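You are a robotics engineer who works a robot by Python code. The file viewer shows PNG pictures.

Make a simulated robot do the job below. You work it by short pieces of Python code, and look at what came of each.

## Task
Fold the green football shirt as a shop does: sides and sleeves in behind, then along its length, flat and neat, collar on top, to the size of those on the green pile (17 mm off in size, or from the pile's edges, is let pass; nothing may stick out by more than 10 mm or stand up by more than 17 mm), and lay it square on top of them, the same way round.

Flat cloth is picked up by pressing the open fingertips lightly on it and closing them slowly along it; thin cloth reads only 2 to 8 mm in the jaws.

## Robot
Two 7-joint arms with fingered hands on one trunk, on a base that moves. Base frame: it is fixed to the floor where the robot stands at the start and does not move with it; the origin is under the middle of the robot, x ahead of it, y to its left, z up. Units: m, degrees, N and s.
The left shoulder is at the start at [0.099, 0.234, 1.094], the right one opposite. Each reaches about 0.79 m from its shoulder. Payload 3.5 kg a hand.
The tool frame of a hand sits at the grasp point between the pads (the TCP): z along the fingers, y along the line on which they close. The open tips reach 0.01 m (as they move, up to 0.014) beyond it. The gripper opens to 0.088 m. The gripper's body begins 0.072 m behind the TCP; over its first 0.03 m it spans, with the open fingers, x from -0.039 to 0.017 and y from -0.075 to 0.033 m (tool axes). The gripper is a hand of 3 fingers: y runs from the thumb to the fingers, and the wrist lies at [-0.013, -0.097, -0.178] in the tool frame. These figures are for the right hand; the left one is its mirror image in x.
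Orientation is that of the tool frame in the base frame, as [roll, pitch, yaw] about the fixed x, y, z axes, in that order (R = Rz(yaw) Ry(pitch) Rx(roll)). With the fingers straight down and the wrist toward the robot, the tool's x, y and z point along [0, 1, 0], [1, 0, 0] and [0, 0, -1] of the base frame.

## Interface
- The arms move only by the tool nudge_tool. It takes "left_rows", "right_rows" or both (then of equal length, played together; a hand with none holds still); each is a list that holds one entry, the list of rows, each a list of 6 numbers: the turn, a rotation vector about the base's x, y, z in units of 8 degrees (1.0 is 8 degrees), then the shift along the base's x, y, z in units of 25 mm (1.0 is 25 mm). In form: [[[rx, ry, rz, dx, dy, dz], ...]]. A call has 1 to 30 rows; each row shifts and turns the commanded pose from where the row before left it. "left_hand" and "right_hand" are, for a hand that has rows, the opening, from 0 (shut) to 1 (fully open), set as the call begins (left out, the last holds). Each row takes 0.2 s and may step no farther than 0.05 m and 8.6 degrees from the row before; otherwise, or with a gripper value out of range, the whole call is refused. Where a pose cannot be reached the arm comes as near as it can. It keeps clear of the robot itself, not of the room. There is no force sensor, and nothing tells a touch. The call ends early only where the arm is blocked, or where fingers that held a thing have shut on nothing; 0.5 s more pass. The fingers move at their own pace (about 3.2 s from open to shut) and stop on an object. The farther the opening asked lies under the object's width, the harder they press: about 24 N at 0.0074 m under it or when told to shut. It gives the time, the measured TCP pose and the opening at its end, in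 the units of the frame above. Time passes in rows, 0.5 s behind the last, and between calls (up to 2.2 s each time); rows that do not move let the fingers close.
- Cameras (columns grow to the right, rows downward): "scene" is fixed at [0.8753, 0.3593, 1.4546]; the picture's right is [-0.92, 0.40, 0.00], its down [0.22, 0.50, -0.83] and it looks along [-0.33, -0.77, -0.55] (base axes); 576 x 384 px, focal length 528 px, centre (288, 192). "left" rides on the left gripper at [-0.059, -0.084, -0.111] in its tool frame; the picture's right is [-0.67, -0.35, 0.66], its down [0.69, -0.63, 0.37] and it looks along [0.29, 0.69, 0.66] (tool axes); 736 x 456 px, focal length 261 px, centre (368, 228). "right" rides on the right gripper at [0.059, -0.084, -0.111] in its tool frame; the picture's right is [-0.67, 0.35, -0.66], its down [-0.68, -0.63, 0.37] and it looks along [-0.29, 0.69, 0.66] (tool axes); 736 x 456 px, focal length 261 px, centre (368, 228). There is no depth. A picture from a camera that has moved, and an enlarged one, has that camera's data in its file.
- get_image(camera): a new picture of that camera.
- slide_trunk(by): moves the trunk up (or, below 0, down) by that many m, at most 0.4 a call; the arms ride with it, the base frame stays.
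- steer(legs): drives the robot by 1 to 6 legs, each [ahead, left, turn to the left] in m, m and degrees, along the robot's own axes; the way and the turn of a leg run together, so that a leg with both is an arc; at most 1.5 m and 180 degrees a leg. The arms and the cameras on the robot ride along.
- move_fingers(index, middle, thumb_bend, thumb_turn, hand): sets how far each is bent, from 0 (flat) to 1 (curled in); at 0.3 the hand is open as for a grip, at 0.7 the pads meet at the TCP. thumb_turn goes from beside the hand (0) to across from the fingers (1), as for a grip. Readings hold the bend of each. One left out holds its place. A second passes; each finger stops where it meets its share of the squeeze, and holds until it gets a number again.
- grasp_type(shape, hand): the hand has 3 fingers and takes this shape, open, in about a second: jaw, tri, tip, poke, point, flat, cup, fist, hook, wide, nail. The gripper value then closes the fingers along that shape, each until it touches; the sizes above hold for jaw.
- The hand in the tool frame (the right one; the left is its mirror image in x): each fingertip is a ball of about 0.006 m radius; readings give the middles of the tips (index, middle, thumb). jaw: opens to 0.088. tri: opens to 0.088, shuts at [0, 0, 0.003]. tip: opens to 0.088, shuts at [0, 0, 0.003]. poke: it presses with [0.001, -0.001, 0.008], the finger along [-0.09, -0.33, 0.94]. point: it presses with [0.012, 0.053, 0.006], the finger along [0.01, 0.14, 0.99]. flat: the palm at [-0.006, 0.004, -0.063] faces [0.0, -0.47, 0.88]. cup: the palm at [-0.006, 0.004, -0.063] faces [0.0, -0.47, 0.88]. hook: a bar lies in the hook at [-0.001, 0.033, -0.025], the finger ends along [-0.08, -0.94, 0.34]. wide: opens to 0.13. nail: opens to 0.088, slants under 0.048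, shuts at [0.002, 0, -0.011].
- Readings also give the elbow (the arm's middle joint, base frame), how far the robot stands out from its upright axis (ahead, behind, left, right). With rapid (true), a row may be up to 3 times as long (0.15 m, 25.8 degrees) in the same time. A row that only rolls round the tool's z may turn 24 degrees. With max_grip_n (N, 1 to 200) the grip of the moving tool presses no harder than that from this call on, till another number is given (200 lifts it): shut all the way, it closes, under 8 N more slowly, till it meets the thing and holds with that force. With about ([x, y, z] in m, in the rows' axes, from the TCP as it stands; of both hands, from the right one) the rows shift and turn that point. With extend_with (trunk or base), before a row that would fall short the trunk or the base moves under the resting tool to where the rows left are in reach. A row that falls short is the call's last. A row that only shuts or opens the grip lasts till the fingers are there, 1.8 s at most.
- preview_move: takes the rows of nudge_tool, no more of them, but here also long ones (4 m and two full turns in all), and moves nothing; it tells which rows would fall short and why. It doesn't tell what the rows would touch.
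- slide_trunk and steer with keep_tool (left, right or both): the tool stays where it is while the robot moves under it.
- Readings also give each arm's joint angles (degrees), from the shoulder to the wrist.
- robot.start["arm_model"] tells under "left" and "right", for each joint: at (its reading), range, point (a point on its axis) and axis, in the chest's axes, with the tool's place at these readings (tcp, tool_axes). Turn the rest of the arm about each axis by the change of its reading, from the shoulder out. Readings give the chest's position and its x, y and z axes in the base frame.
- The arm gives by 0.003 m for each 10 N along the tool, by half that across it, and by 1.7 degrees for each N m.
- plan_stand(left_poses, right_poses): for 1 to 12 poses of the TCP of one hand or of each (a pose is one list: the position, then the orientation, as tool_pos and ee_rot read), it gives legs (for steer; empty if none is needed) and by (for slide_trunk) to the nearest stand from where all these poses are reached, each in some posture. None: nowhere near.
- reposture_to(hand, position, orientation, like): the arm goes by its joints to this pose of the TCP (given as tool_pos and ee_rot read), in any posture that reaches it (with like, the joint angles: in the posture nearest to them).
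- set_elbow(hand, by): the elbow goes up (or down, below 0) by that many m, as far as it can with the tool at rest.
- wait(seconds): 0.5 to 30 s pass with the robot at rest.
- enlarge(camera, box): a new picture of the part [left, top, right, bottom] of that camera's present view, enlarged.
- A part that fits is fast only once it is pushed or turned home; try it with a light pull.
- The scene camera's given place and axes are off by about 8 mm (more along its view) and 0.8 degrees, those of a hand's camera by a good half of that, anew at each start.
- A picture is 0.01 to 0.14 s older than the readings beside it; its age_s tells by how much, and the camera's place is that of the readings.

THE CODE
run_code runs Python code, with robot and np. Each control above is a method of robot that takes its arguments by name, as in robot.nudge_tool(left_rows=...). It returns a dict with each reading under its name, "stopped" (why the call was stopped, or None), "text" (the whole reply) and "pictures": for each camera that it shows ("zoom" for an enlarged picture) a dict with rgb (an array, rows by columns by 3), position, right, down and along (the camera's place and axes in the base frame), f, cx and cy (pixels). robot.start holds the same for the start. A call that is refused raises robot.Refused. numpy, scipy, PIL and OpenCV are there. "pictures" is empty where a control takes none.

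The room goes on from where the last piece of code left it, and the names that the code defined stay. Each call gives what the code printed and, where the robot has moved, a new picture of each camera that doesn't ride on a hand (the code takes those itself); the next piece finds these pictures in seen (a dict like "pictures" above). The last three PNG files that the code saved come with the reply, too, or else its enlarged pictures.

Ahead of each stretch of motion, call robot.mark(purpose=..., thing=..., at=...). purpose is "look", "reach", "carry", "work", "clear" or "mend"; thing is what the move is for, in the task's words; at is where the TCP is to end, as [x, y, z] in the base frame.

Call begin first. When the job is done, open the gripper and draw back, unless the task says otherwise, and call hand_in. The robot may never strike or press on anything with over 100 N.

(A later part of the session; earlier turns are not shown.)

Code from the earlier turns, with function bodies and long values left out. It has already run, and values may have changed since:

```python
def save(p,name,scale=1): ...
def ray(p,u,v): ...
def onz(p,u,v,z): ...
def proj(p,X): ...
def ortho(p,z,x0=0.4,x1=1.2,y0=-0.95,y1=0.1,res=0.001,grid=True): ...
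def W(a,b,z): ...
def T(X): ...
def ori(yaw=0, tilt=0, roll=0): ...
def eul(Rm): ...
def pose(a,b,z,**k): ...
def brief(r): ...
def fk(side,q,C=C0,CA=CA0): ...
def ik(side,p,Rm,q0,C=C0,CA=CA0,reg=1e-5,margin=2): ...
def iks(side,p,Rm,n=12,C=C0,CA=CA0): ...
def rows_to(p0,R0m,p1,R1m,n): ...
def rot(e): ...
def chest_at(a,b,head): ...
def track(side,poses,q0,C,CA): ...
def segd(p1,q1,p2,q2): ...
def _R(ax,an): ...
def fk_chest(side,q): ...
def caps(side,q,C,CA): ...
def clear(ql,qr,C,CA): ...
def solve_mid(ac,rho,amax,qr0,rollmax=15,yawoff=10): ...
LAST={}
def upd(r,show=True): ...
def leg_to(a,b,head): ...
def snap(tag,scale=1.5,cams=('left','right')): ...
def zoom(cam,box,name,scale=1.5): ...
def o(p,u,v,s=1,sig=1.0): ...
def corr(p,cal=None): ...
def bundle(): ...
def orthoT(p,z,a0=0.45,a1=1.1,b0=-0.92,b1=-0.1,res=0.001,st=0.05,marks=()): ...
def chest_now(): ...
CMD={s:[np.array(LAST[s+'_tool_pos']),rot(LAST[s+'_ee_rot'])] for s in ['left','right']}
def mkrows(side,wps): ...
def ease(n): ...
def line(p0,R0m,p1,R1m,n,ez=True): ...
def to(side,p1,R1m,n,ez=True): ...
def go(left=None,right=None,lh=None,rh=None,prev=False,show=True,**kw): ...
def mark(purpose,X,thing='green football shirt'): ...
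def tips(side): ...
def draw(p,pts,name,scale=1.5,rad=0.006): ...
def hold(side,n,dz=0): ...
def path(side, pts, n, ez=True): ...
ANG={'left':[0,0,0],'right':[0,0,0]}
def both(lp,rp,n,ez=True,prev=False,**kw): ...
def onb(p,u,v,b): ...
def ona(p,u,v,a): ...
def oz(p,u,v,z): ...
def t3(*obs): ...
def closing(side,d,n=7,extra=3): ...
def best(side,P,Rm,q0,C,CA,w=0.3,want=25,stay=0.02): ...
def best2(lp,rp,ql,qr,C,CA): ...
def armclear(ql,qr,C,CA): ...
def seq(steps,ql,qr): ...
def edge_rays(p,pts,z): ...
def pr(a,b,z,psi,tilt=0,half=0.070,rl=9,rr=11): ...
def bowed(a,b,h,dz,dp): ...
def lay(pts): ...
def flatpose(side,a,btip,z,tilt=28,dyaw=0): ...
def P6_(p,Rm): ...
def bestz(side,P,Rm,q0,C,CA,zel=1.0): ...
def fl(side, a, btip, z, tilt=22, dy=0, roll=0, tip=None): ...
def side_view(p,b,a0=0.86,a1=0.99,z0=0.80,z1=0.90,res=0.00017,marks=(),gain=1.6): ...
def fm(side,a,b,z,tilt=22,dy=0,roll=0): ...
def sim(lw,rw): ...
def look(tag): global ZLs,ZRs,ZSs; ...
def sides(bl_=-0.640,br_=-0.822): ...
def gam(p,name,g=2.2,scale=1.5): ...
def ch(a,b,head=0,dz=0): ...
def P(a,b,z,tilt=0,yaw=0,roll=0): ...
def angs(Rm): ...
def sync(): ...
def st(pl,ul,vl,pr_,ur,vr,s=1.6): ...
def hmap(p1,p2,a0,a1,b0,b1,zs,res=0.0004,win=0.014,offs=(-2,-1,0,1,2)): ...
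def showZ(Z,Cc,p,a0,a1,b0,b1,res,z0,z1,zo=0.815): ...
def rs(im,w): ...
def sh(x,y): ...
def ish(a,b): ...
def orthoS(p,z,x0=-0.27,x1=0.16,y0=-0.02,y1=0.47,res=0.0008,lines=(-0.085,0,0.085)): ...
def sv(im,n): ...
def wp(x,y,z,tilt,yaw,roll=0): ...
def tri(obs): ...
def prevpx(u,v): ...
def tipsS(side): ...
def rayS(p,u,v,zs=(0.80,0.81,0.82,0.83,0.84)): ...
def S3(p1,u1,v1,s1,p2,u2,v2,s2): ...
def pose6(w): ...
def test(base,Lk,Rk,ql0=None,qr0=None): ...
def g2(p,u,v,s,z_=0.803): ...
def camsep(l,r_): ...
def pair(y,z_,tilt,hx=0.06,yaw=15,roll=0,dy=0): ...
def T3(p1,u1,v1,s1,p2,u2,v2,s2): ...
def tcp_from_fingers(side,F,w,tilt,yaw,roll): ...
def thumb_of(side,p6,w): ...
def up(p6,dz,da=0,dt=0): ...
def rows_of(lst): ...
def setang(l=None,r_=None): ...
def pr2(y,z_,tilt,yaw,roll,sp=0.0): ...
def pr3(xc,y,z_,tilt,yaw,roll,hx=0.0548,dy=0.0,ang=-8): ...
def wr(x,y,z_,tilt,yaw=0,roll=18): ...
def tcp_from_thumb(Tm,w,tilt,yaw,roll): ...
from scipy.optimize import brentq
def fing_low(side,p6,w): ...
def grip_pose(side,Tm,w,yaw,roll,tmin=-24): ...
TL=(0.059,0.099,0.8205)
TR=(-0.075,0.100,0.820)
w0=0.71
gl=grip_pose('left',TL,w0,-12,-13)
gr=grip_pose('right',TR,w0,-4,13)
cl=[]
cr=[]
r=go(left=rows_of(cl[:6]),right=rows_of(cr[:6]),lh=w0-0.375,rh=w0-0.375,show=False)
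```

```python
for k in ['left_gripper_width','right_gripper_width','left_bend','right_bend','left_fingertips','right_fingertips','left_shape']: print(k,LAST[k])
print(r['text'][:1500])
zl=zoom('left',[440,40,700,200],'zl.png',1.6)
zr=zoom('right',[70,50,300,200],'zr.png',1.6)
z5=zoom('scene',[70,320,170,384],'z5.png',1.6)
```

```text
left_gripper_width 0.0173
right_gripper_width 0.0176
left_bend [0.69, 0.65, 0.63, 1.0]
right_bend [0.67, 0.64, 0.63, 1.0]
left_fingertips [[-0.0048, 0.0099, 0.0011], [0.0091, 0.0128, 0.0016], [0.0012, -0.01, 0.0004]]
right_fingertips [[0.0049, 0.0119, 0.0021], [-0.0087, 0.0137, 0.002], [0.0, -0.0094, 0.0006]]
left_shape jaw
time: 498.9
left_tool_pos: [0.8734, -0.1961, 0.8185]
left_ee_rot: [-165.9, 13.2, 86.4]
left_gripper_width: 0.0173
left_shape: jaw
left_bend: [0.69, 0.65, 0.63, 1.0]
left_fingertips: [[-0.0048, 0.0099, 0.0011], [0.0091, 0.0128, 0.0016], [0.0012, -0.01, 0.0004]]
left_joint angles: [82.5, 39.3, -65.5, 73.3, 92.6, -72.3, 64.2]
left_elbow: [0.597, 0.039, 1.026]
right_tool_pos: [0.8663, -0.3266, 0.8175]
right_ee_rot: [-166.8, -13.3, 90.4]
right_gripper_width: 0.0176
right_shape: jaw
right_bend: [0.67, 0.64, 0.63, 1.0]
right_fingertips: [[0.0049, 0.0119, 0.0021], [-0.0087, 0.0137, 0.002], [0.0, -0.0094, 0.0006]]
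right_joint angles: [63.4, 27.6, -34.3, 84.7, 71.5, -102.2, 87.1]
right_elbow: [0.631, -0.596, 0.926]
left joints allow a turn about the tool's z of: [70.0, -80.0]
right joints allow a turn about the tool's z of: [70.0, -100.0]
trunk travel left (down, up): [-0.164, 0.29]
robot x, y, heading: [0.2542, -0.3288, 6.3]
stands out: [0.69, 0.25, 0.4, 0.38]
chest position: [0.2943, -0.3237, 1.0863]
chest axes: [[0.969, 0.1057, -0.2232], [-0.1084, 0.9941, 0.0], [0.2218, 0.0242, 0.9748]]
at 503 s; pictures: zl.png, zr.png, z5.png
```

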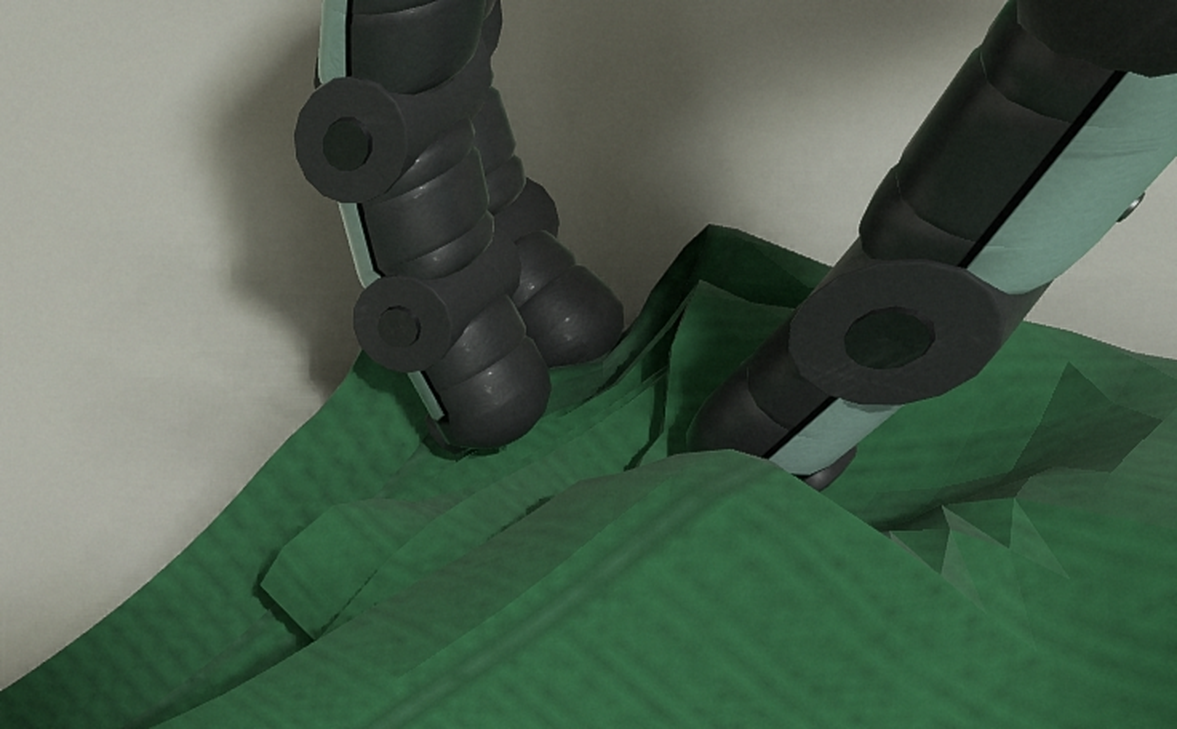

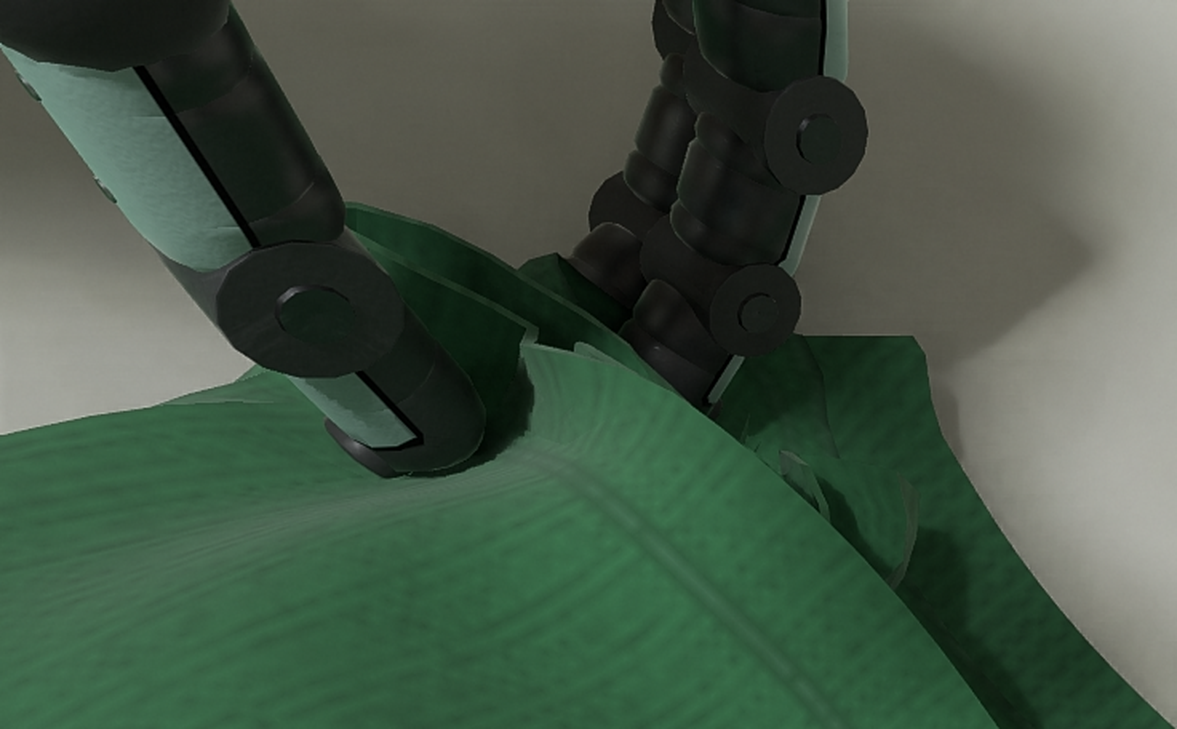

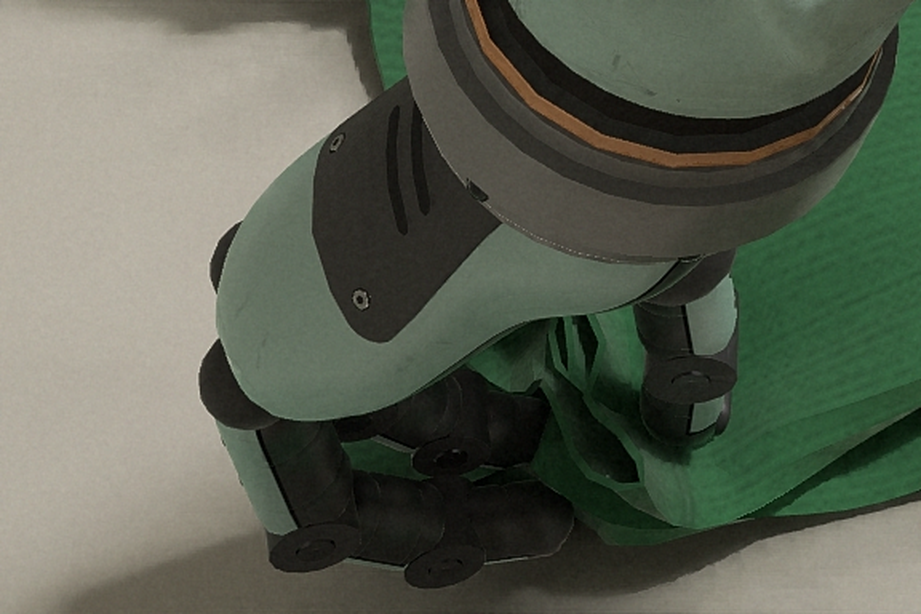

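```python
l0=(*map(float,T(CMD['left'][0])),*ANG['left']); r0=(*map(float,T(CMD['right'][0])),*ANG['right'])
l1=up(l0,-0.002,0,-3); r1=up(r0,-0.002,0,-3)
r=both([l1,l1,l1],[r1,r1,r1],7,ez=False,lh=0,rh=0,show=False)
print(r['stopped'],LAST['left_gripper_width'],LAST['right_gripper_width'],tipsS('left'),tipsS('right'))
l2=up(l1,0.035,-0.008,4); r2=up(r1,0.035,-0.008,4)
robot.mark(purpose='carry',thing='green football shirt',at=[float(v) for v in W(*l2[:3])])
r=both([l2],[r2],6,show=False)
print(r['stopped'],LAST['left_gripper_width'],LAST['right_gripper_width'])
zl=zoom('left',[340,40,720,340],'zl.png',1.6)
zr=zoom('right',[30,40,410,340],'zr.png',1.6)
z5=zoom('scene',[70,280,230,384],'z5.png',1.6)
```

```text
None 0.0026 0.0026 [[0.0506, 0.0692, 0.8138], [0.0666, 0.0711, 0.811], [0.0554, 0.0816, 0.8179]] [[-0.0681, 0.0758, 0.8158], [-0.0826, 0.0705, 0.8092], [-0.0749, 0.0715, 0.8172]]
None 0.0022 0.0026
at 510 s; pictures: scene, zl.png, zr.png, z5.png
```

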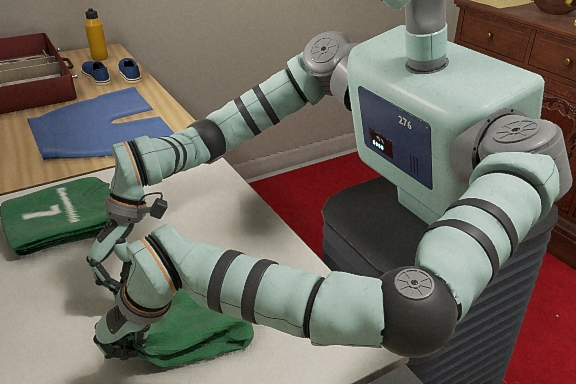

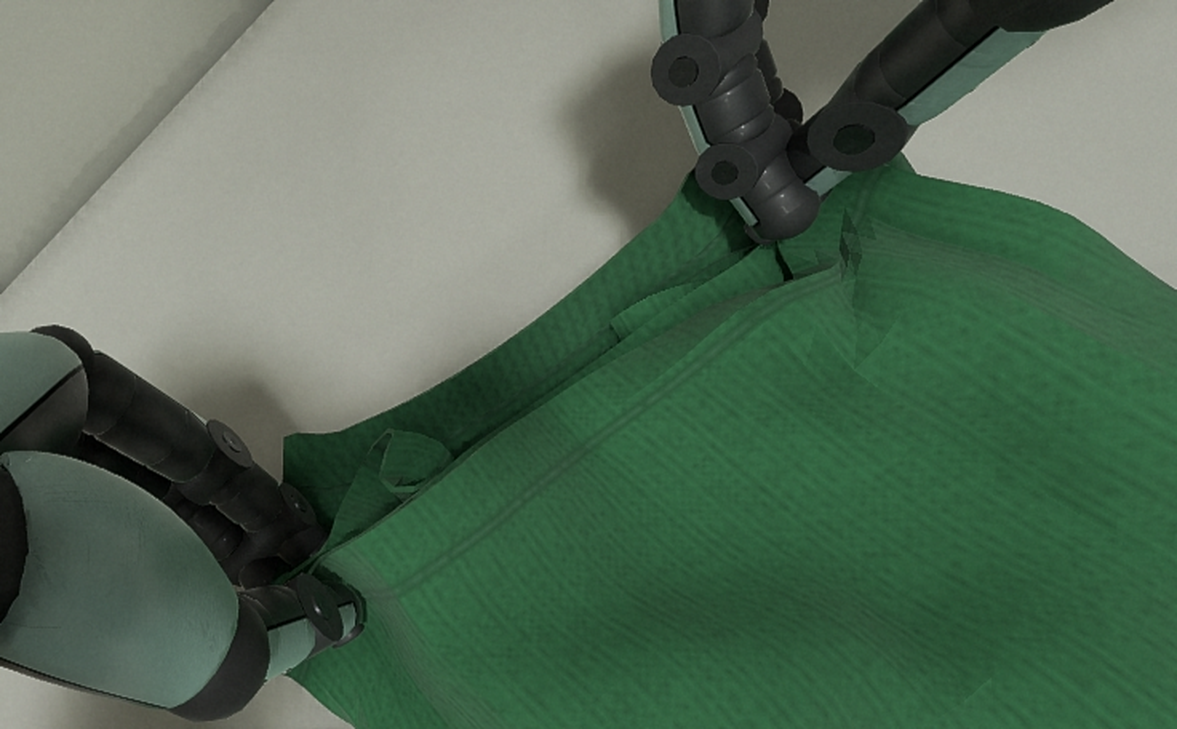

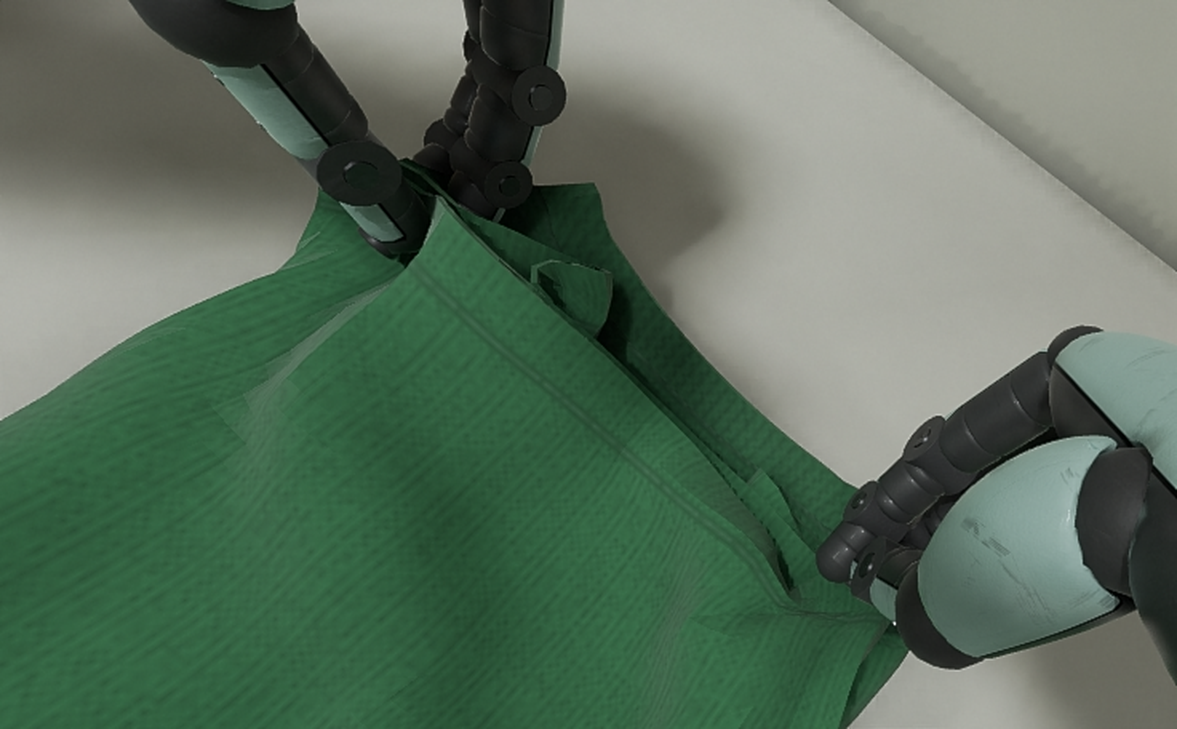

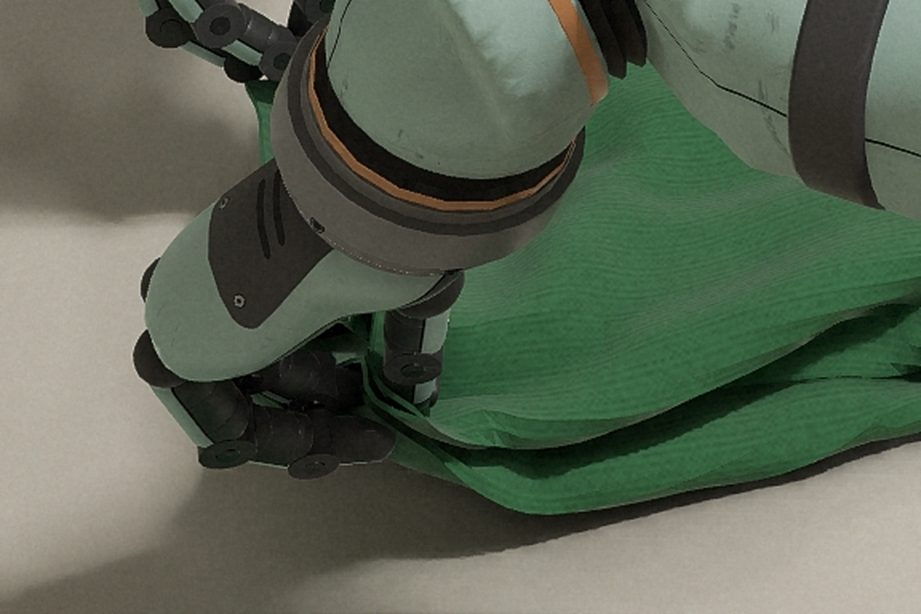

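```python
print('Lcollar',S3(zl,285,436,1.6,zr,596,183,1.6))
print('Rflapcorner',S3(zl,612,322,1.6,zr,765,470,1.6))
print('Rhem kink',S3(zl,790,281,1.6,zr,795,598,1.6))
zl2=zoom('left',[540,80,690,180],'zl.png',1.6)
zr2=zoom('right',[250,230,400,360],'zr.png',1.6)
z6=zoom('scene',[90,275,140,315],'z5.png',1.6)
print(tipsS('right'))
```

```text
Lcollar ([0.0393, 0.0504, 0.8535], [[0.2, 0.3], [0.2, -0.2]])
Rflapcorner ([-0.0393, 0.0703, 0.8309], [[-0.3, -0.3], [-0.3, 0.3]])
Rhem kink ([-0.0672, 0.0919, 0.8344], [[2.8, 2.6], [2.1, -2.4]])
[[-0.0699, 0.0837, 0.851], [-0.0829, 0.0776, 0.8451], [-0.0767, 0.0795, 0.8527]]
at 510 s; pictures: zl.png, zr.png, z5.png
```

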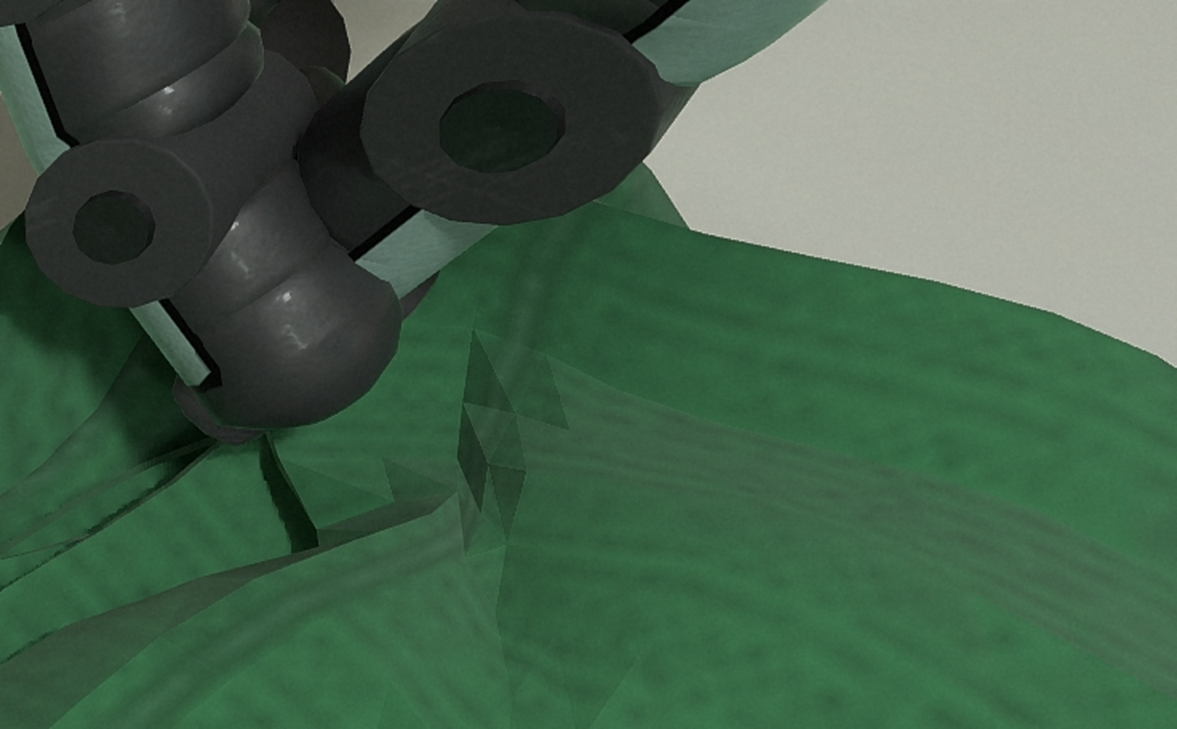

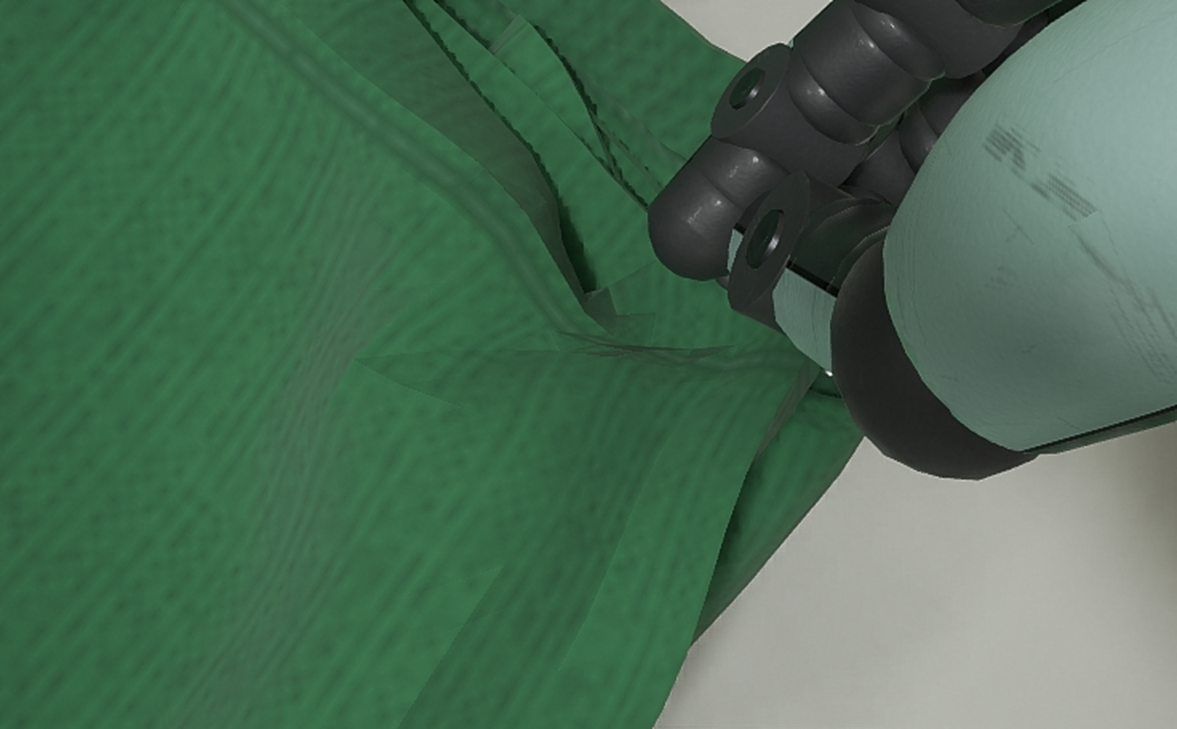

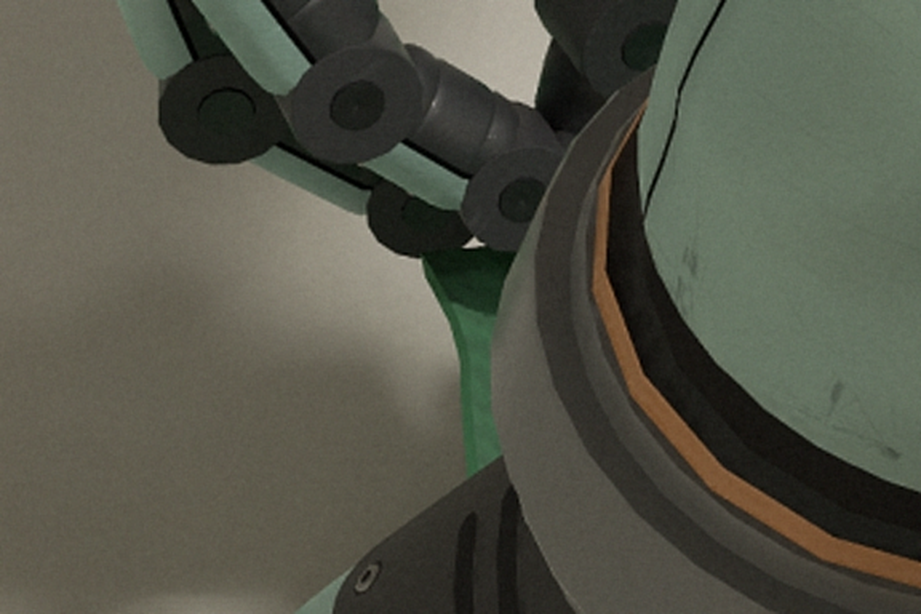

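```python
z6=zoom('scene',[112,340,168,378],'z5.png',1.8)
zr2=zoom('right',[130,90,290,200],'zr.png',1.6)
zl2=zoom('left',[340,200,480,350],'zl.png',1.6)
print(tipsS('left'),LAST['left_bend'],LAST['right_bend'])
```

```text
[[0.0504, 0.0772, 0.8473], [0.0625, 0.079, 0.8451], [0.0541, 0.0896, 0.8519]] [0.7, 0.71, 0.67, 1.0] [0.73, 0.7, 0.71, 1.0]
at 510 s; pictures: z5.png, zr.png, zl.png
```

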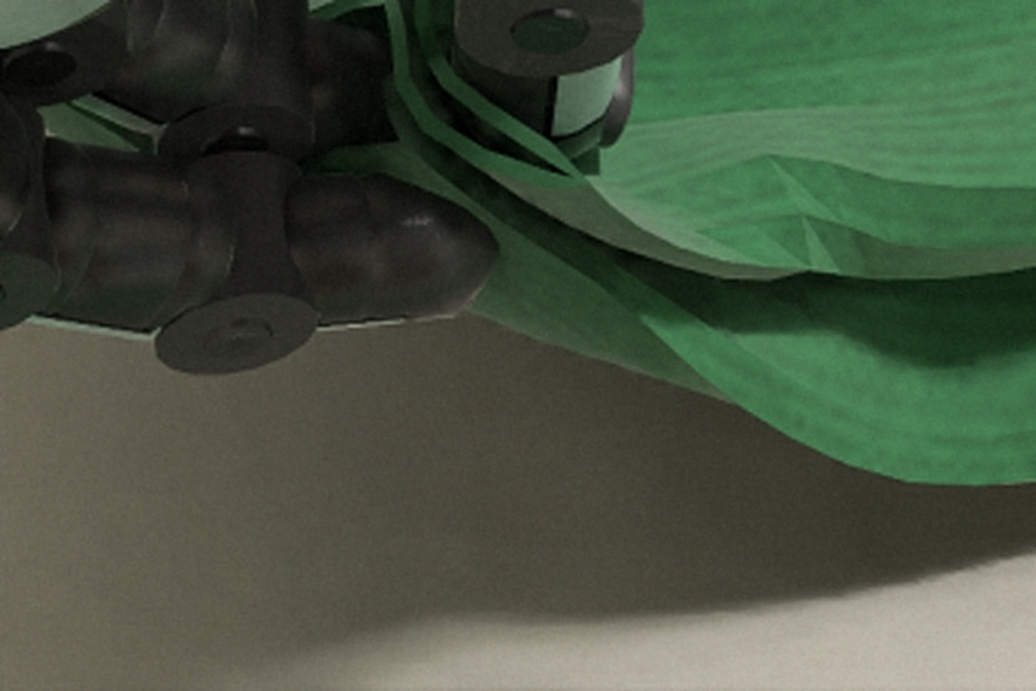

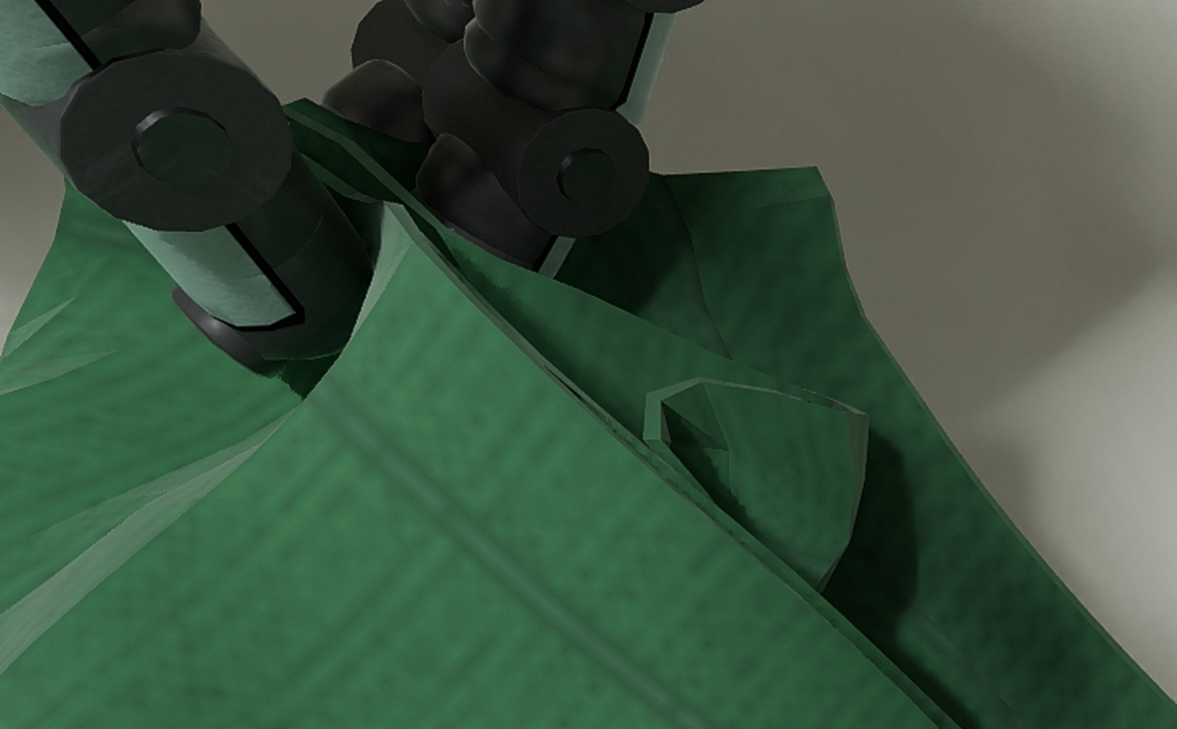

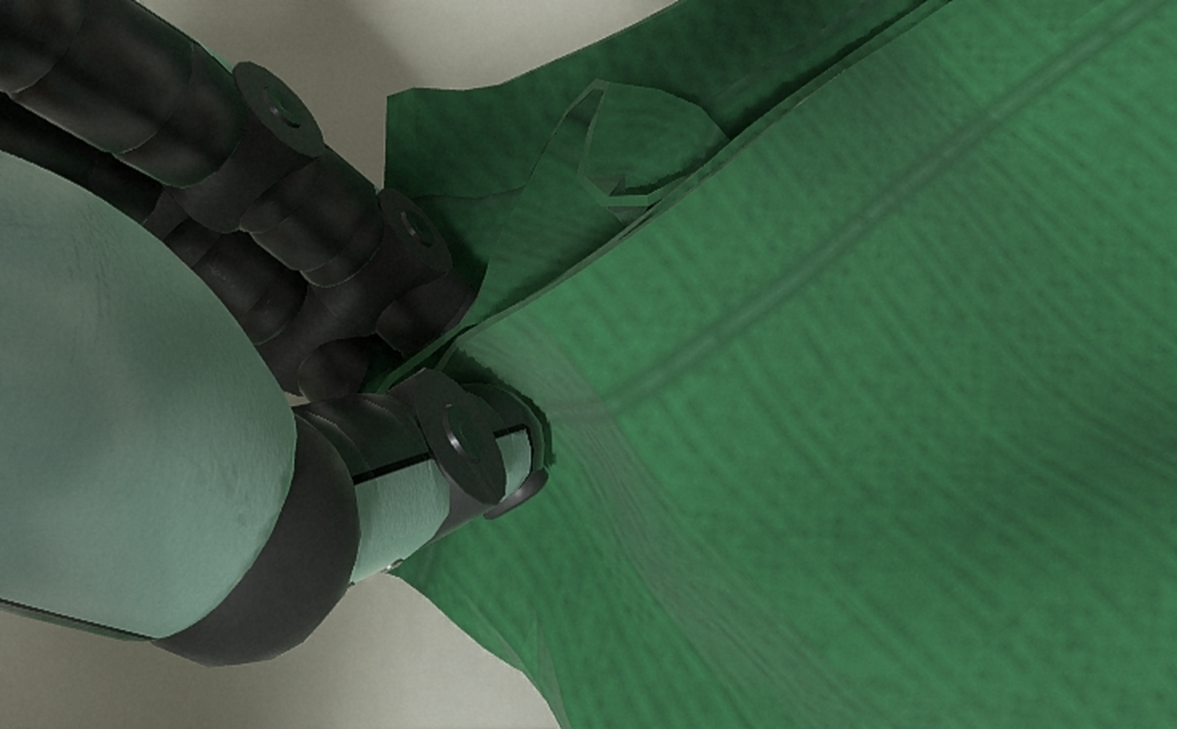

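```python
robot.mark(purpose='mend',thing='green football shirt',at=[float(v) for v in W(*up(r1,0.0)[:3])])
r=robot.move_fingers(index=0.67,thumb_bend=0.49,hand='right'); 
LAST.update({k:v for k,v in r.items() if k not in('pictures','text')})
print(r['stopped'],LAST['right_bend'],tipsS('right'))
zl2=zoom('left',[480,40,720,220],'zl.png',1.6)
zr2=zoom('right',[230,200,430,370],'zr.png',1.6)
```

```text
None [0.67, 0.75, 0.6, 1.0] [[-0.0683, 0.0761, 0.8469], [-0.0852, 0.0856, 0.8519], [-0.0822, 0.1102, 0.8538]]
at 512 s; pictures: scene, zl.png, zr.png
```

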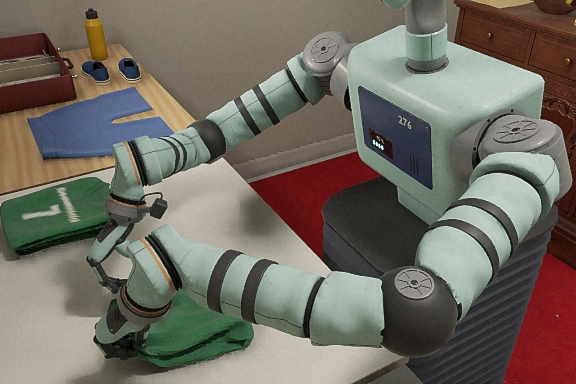

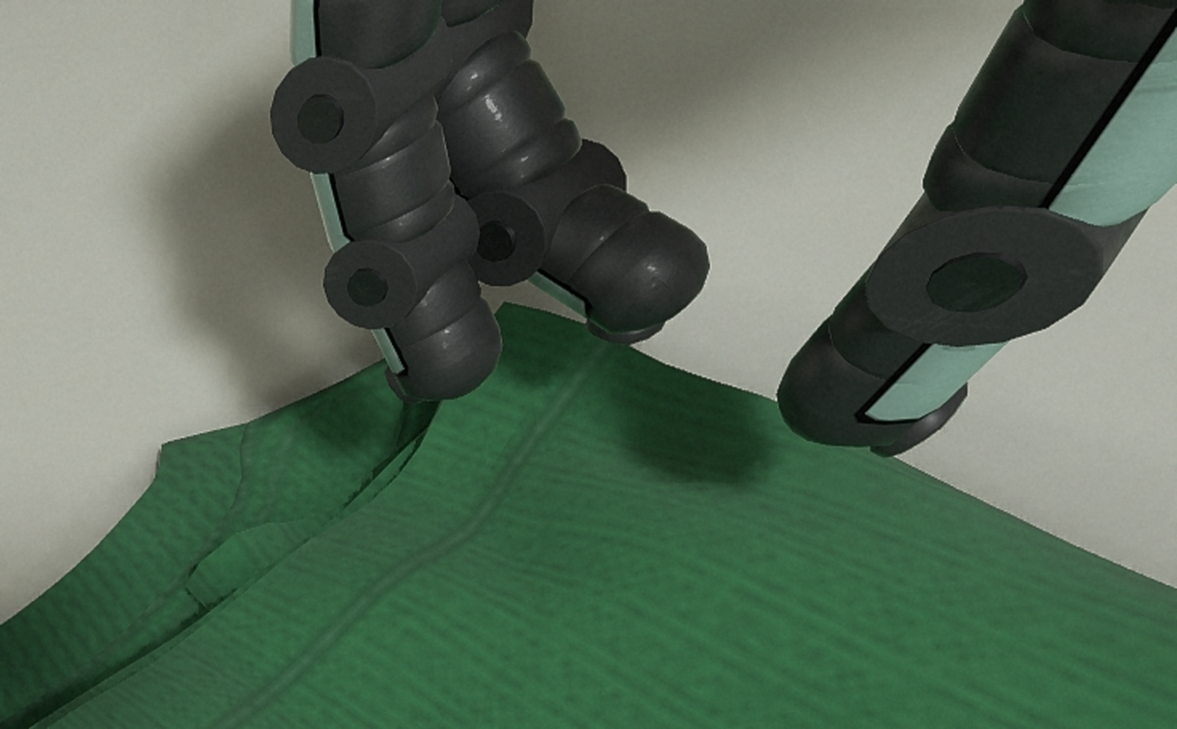

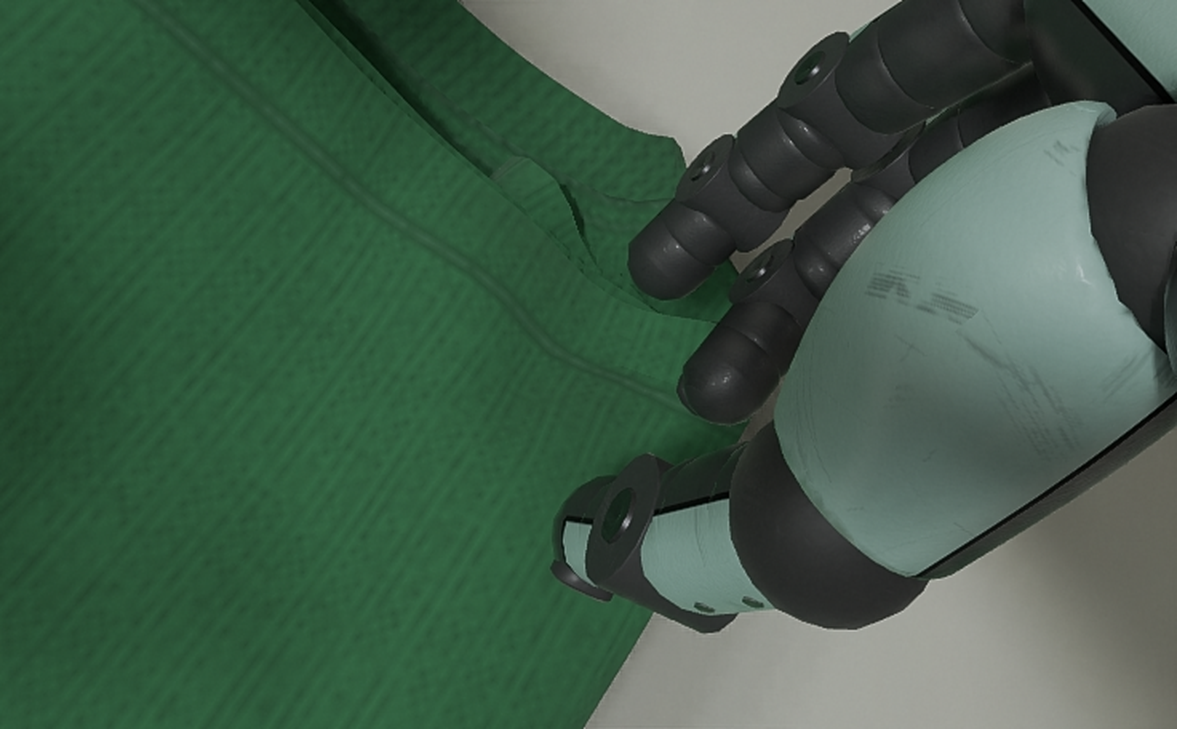

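```python
print('Rcollar',S3(zl2,162,445,1.6,zr2,675,138,1.6))
print('collar seam',S3(zl2,248,425,1.6,zr2,680,200,1.6))
print('flapc',S3(zl2,187,582,1.6,zr2,520,156,1.6))
print('stitch kink',S3(zl2,475,530,1.6,zr2,545,345,1.6))
print('hem edge',S3(zl2,440,400,1.6,zr2,660,315,1.6))
for u,v in [(503,302),(385,368),(600,335),(700,378),(900,462),(1170,585)]: print((u,v),rayS(zl2,u/1.6,v/1.6,(0.803,0.812,0.82,0.83)))
for u,v in [(735,270),(745,430),(650,615),(585,725)]: print('r',(u,v),rayS(zr2,u/1.6,v/1.6,(0.803,0.812,0.82,0.83)))
H=snap('h')
```

```text
Rcollar ([-0.0579, 0.0355, 0.8031], [[0.3, 0.4], [0.3, -0.4]])
collar seam ([-0.0657, 0.0477, 0.8097], [[2.1, 2.4], [2.0, -2.2]])
flapc ([-0.0389, 0.0619, 0.8084], [[0.3, 0.3], [0.3, -0.3]])
stitch kink ([-0.0622, 0.09, 0.825], [[1.2, 1.2], [1.1, -1.1]])
hem edge ([-0.0731, 0.0745, 0.8284], [[4.9, 5.0], [4.1, -4.8]])
(503, 302) [(0.803, -0.111, 0.056), (0.812, -0.104, 0.06), (0.82, -0.098, 0.063), (0.83, -0.09, 0.068)]
(385, 368) [(0.803, -0.091, 0.052), (0.812, -0.085, 0.056), (0.82, -0.079, 0.06), (0.83, -0.073, 0.064)]
(600, 335) [(0.803, -0.113, 0.071), (0.812, -0.106, 0.074), (0.82, -0.099, 0.077), (0.83, -0.091, 0.081)]
(700, 378) [(0.803, -0.114, 0.086), (0.812, -0.107, 0.089), (0.82, -0.1, 0.091), (0.83, -0.092, 0.094)]
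(900, 462) [(0.803, -0.116, 0.113), (0.812, -0.108, 0.114), (0.82, -0.102, 0.115), (0.83, -0.093, 0.116)]
(1170, 585) [(0.803, -0.116, 0.143), (0.812, -0.109, 0.142), (0.82, -0.102, 0.142), (0.83, -0.094, 0.142)]
r (735, 270) [(0.803, -0.083, 0.049), (0.812, -0.081, 0.053), (0.82, -0.08, 0.058), (0.83, -0.078, 0.062)]
r (745, 430) [(0.803, -0.101, 0.072), (0.812, -0.099, 0.075), (0.82, -0.097, 0.078), (0.83, -0.094, 0.082)]
r (650, 615) [(0.803, -0.104, 0.106), (0.812, -0.102, 0.108), (0.82, -0.1, 0.11), (0.83, -0.097, 0.112)]
r (585, 725) [(0.803, -0.105, 0.125), (0.812, -0.103, 0.126), (0.82, -0.1, 0.126), (0.83, -0.098, 0.128)]
at 512 s; pictures: left_h.png, right_h.png
```

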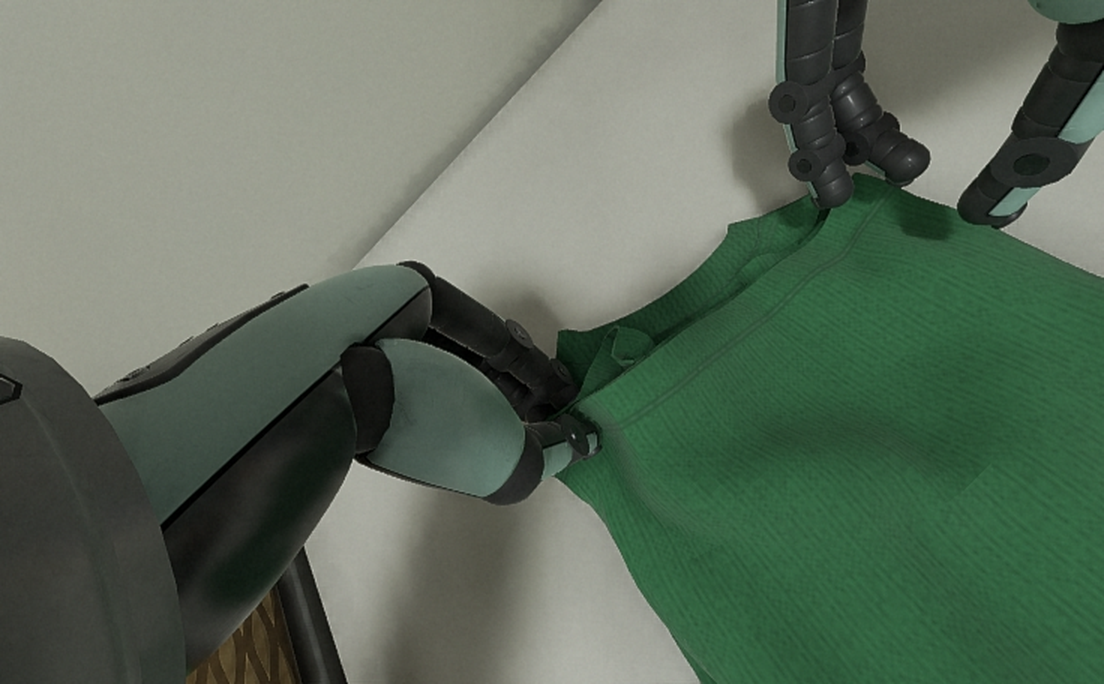

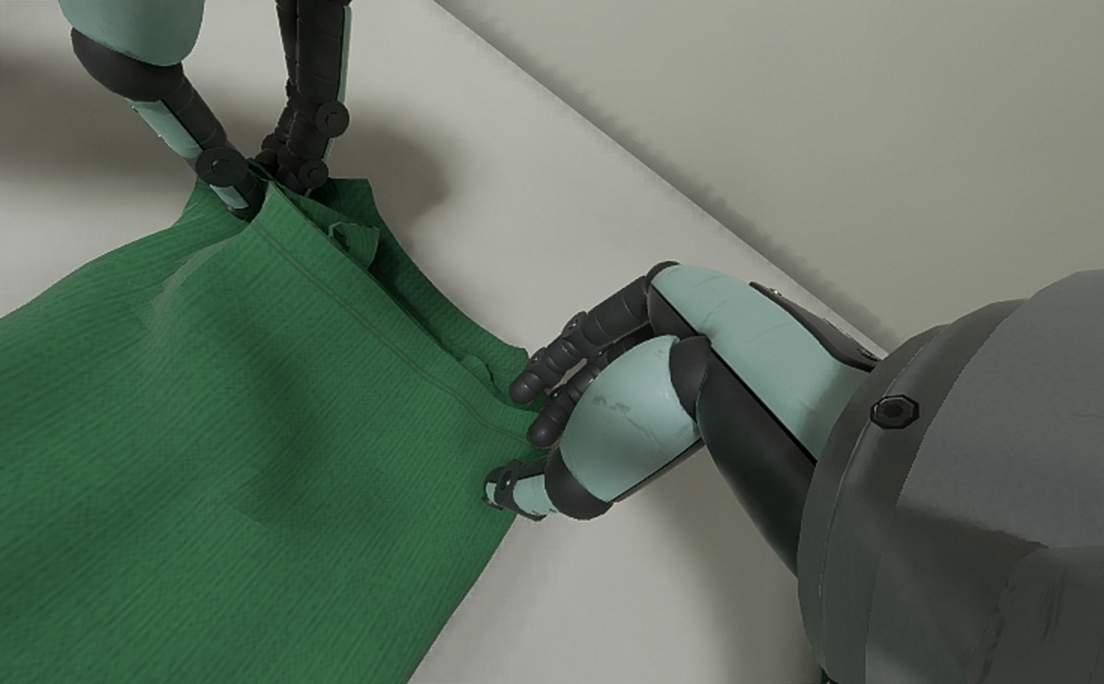

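```python
def grip_pose(side,Tm,w,yaw,roll,tmin=-24,zf=0.8085):
    f=lambda t: min(x[2] for x in fing_low(side,tcp_from_thumb(Tm,w,t,yaw,roll),w))-zf
    t=tmin if f(tmin)>0 else brentq(f,tmin,10)
    return tcp_from_thumb(Tm,w,float(t),yaw,roll)
TR=(-0.080,0.097,0.8165); w0=0.58
gr=grip_pose('right',TR,w0,-6,8,zf=0.8075)
lcur=(*map(float,T(CMD['left'][0])),*ANG['left'])
print(gr,[np.round([*ish(*x[:2]),x[2]],4) for x in fing_low('right',gr,w0)],camsep(lcur,gr),camsep(lcur,up(gr,0.034)))
robot.mark(purpose='mend',thing='green football shirt',at=[float(v) for v in W(*gr[:3])])
r=both(None,[up(gr,0.036),up(gr,0.030),up(gr,0.014),gr],12,rh=w0,show=False)
print(r['stopped'],LAST['right_gripper_width'],LAST['right_bend'],tipsS('right'))
zl2=zoom('left',[440,40,736,260],'zl.png',1.6)
zr2=zoom('right',[230,180,450,380],'zr.png',1.6)
```

```text
(0.8339253817195956, -0.42964992475127245, 0.8155219150682586, -6.973104525127984, -6, 8) [array([-0.0717,  0.0338,  0.8094]), array([-0.0856,  0.0334,  0.8075])] (0.083, array([ 0.775, -0.311,  0.988]), array([ 0.793, -0.227,  1.038]), 0.239) (0.07, array([ 0.775, -0.311,  0.988]), array([ 0.793, -0.227,  1.038]), 0.236)
None 0.0502 [0.47, 0.47, 0.48, 1.0] [[-0.0721, 0.0346, 0.8086], [-0.0853, 0.0337, 0.8071], [-0.0801, 0.0967, 0.8169]]
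at 514 s; pictures: scene, zl.png, zr.png
```

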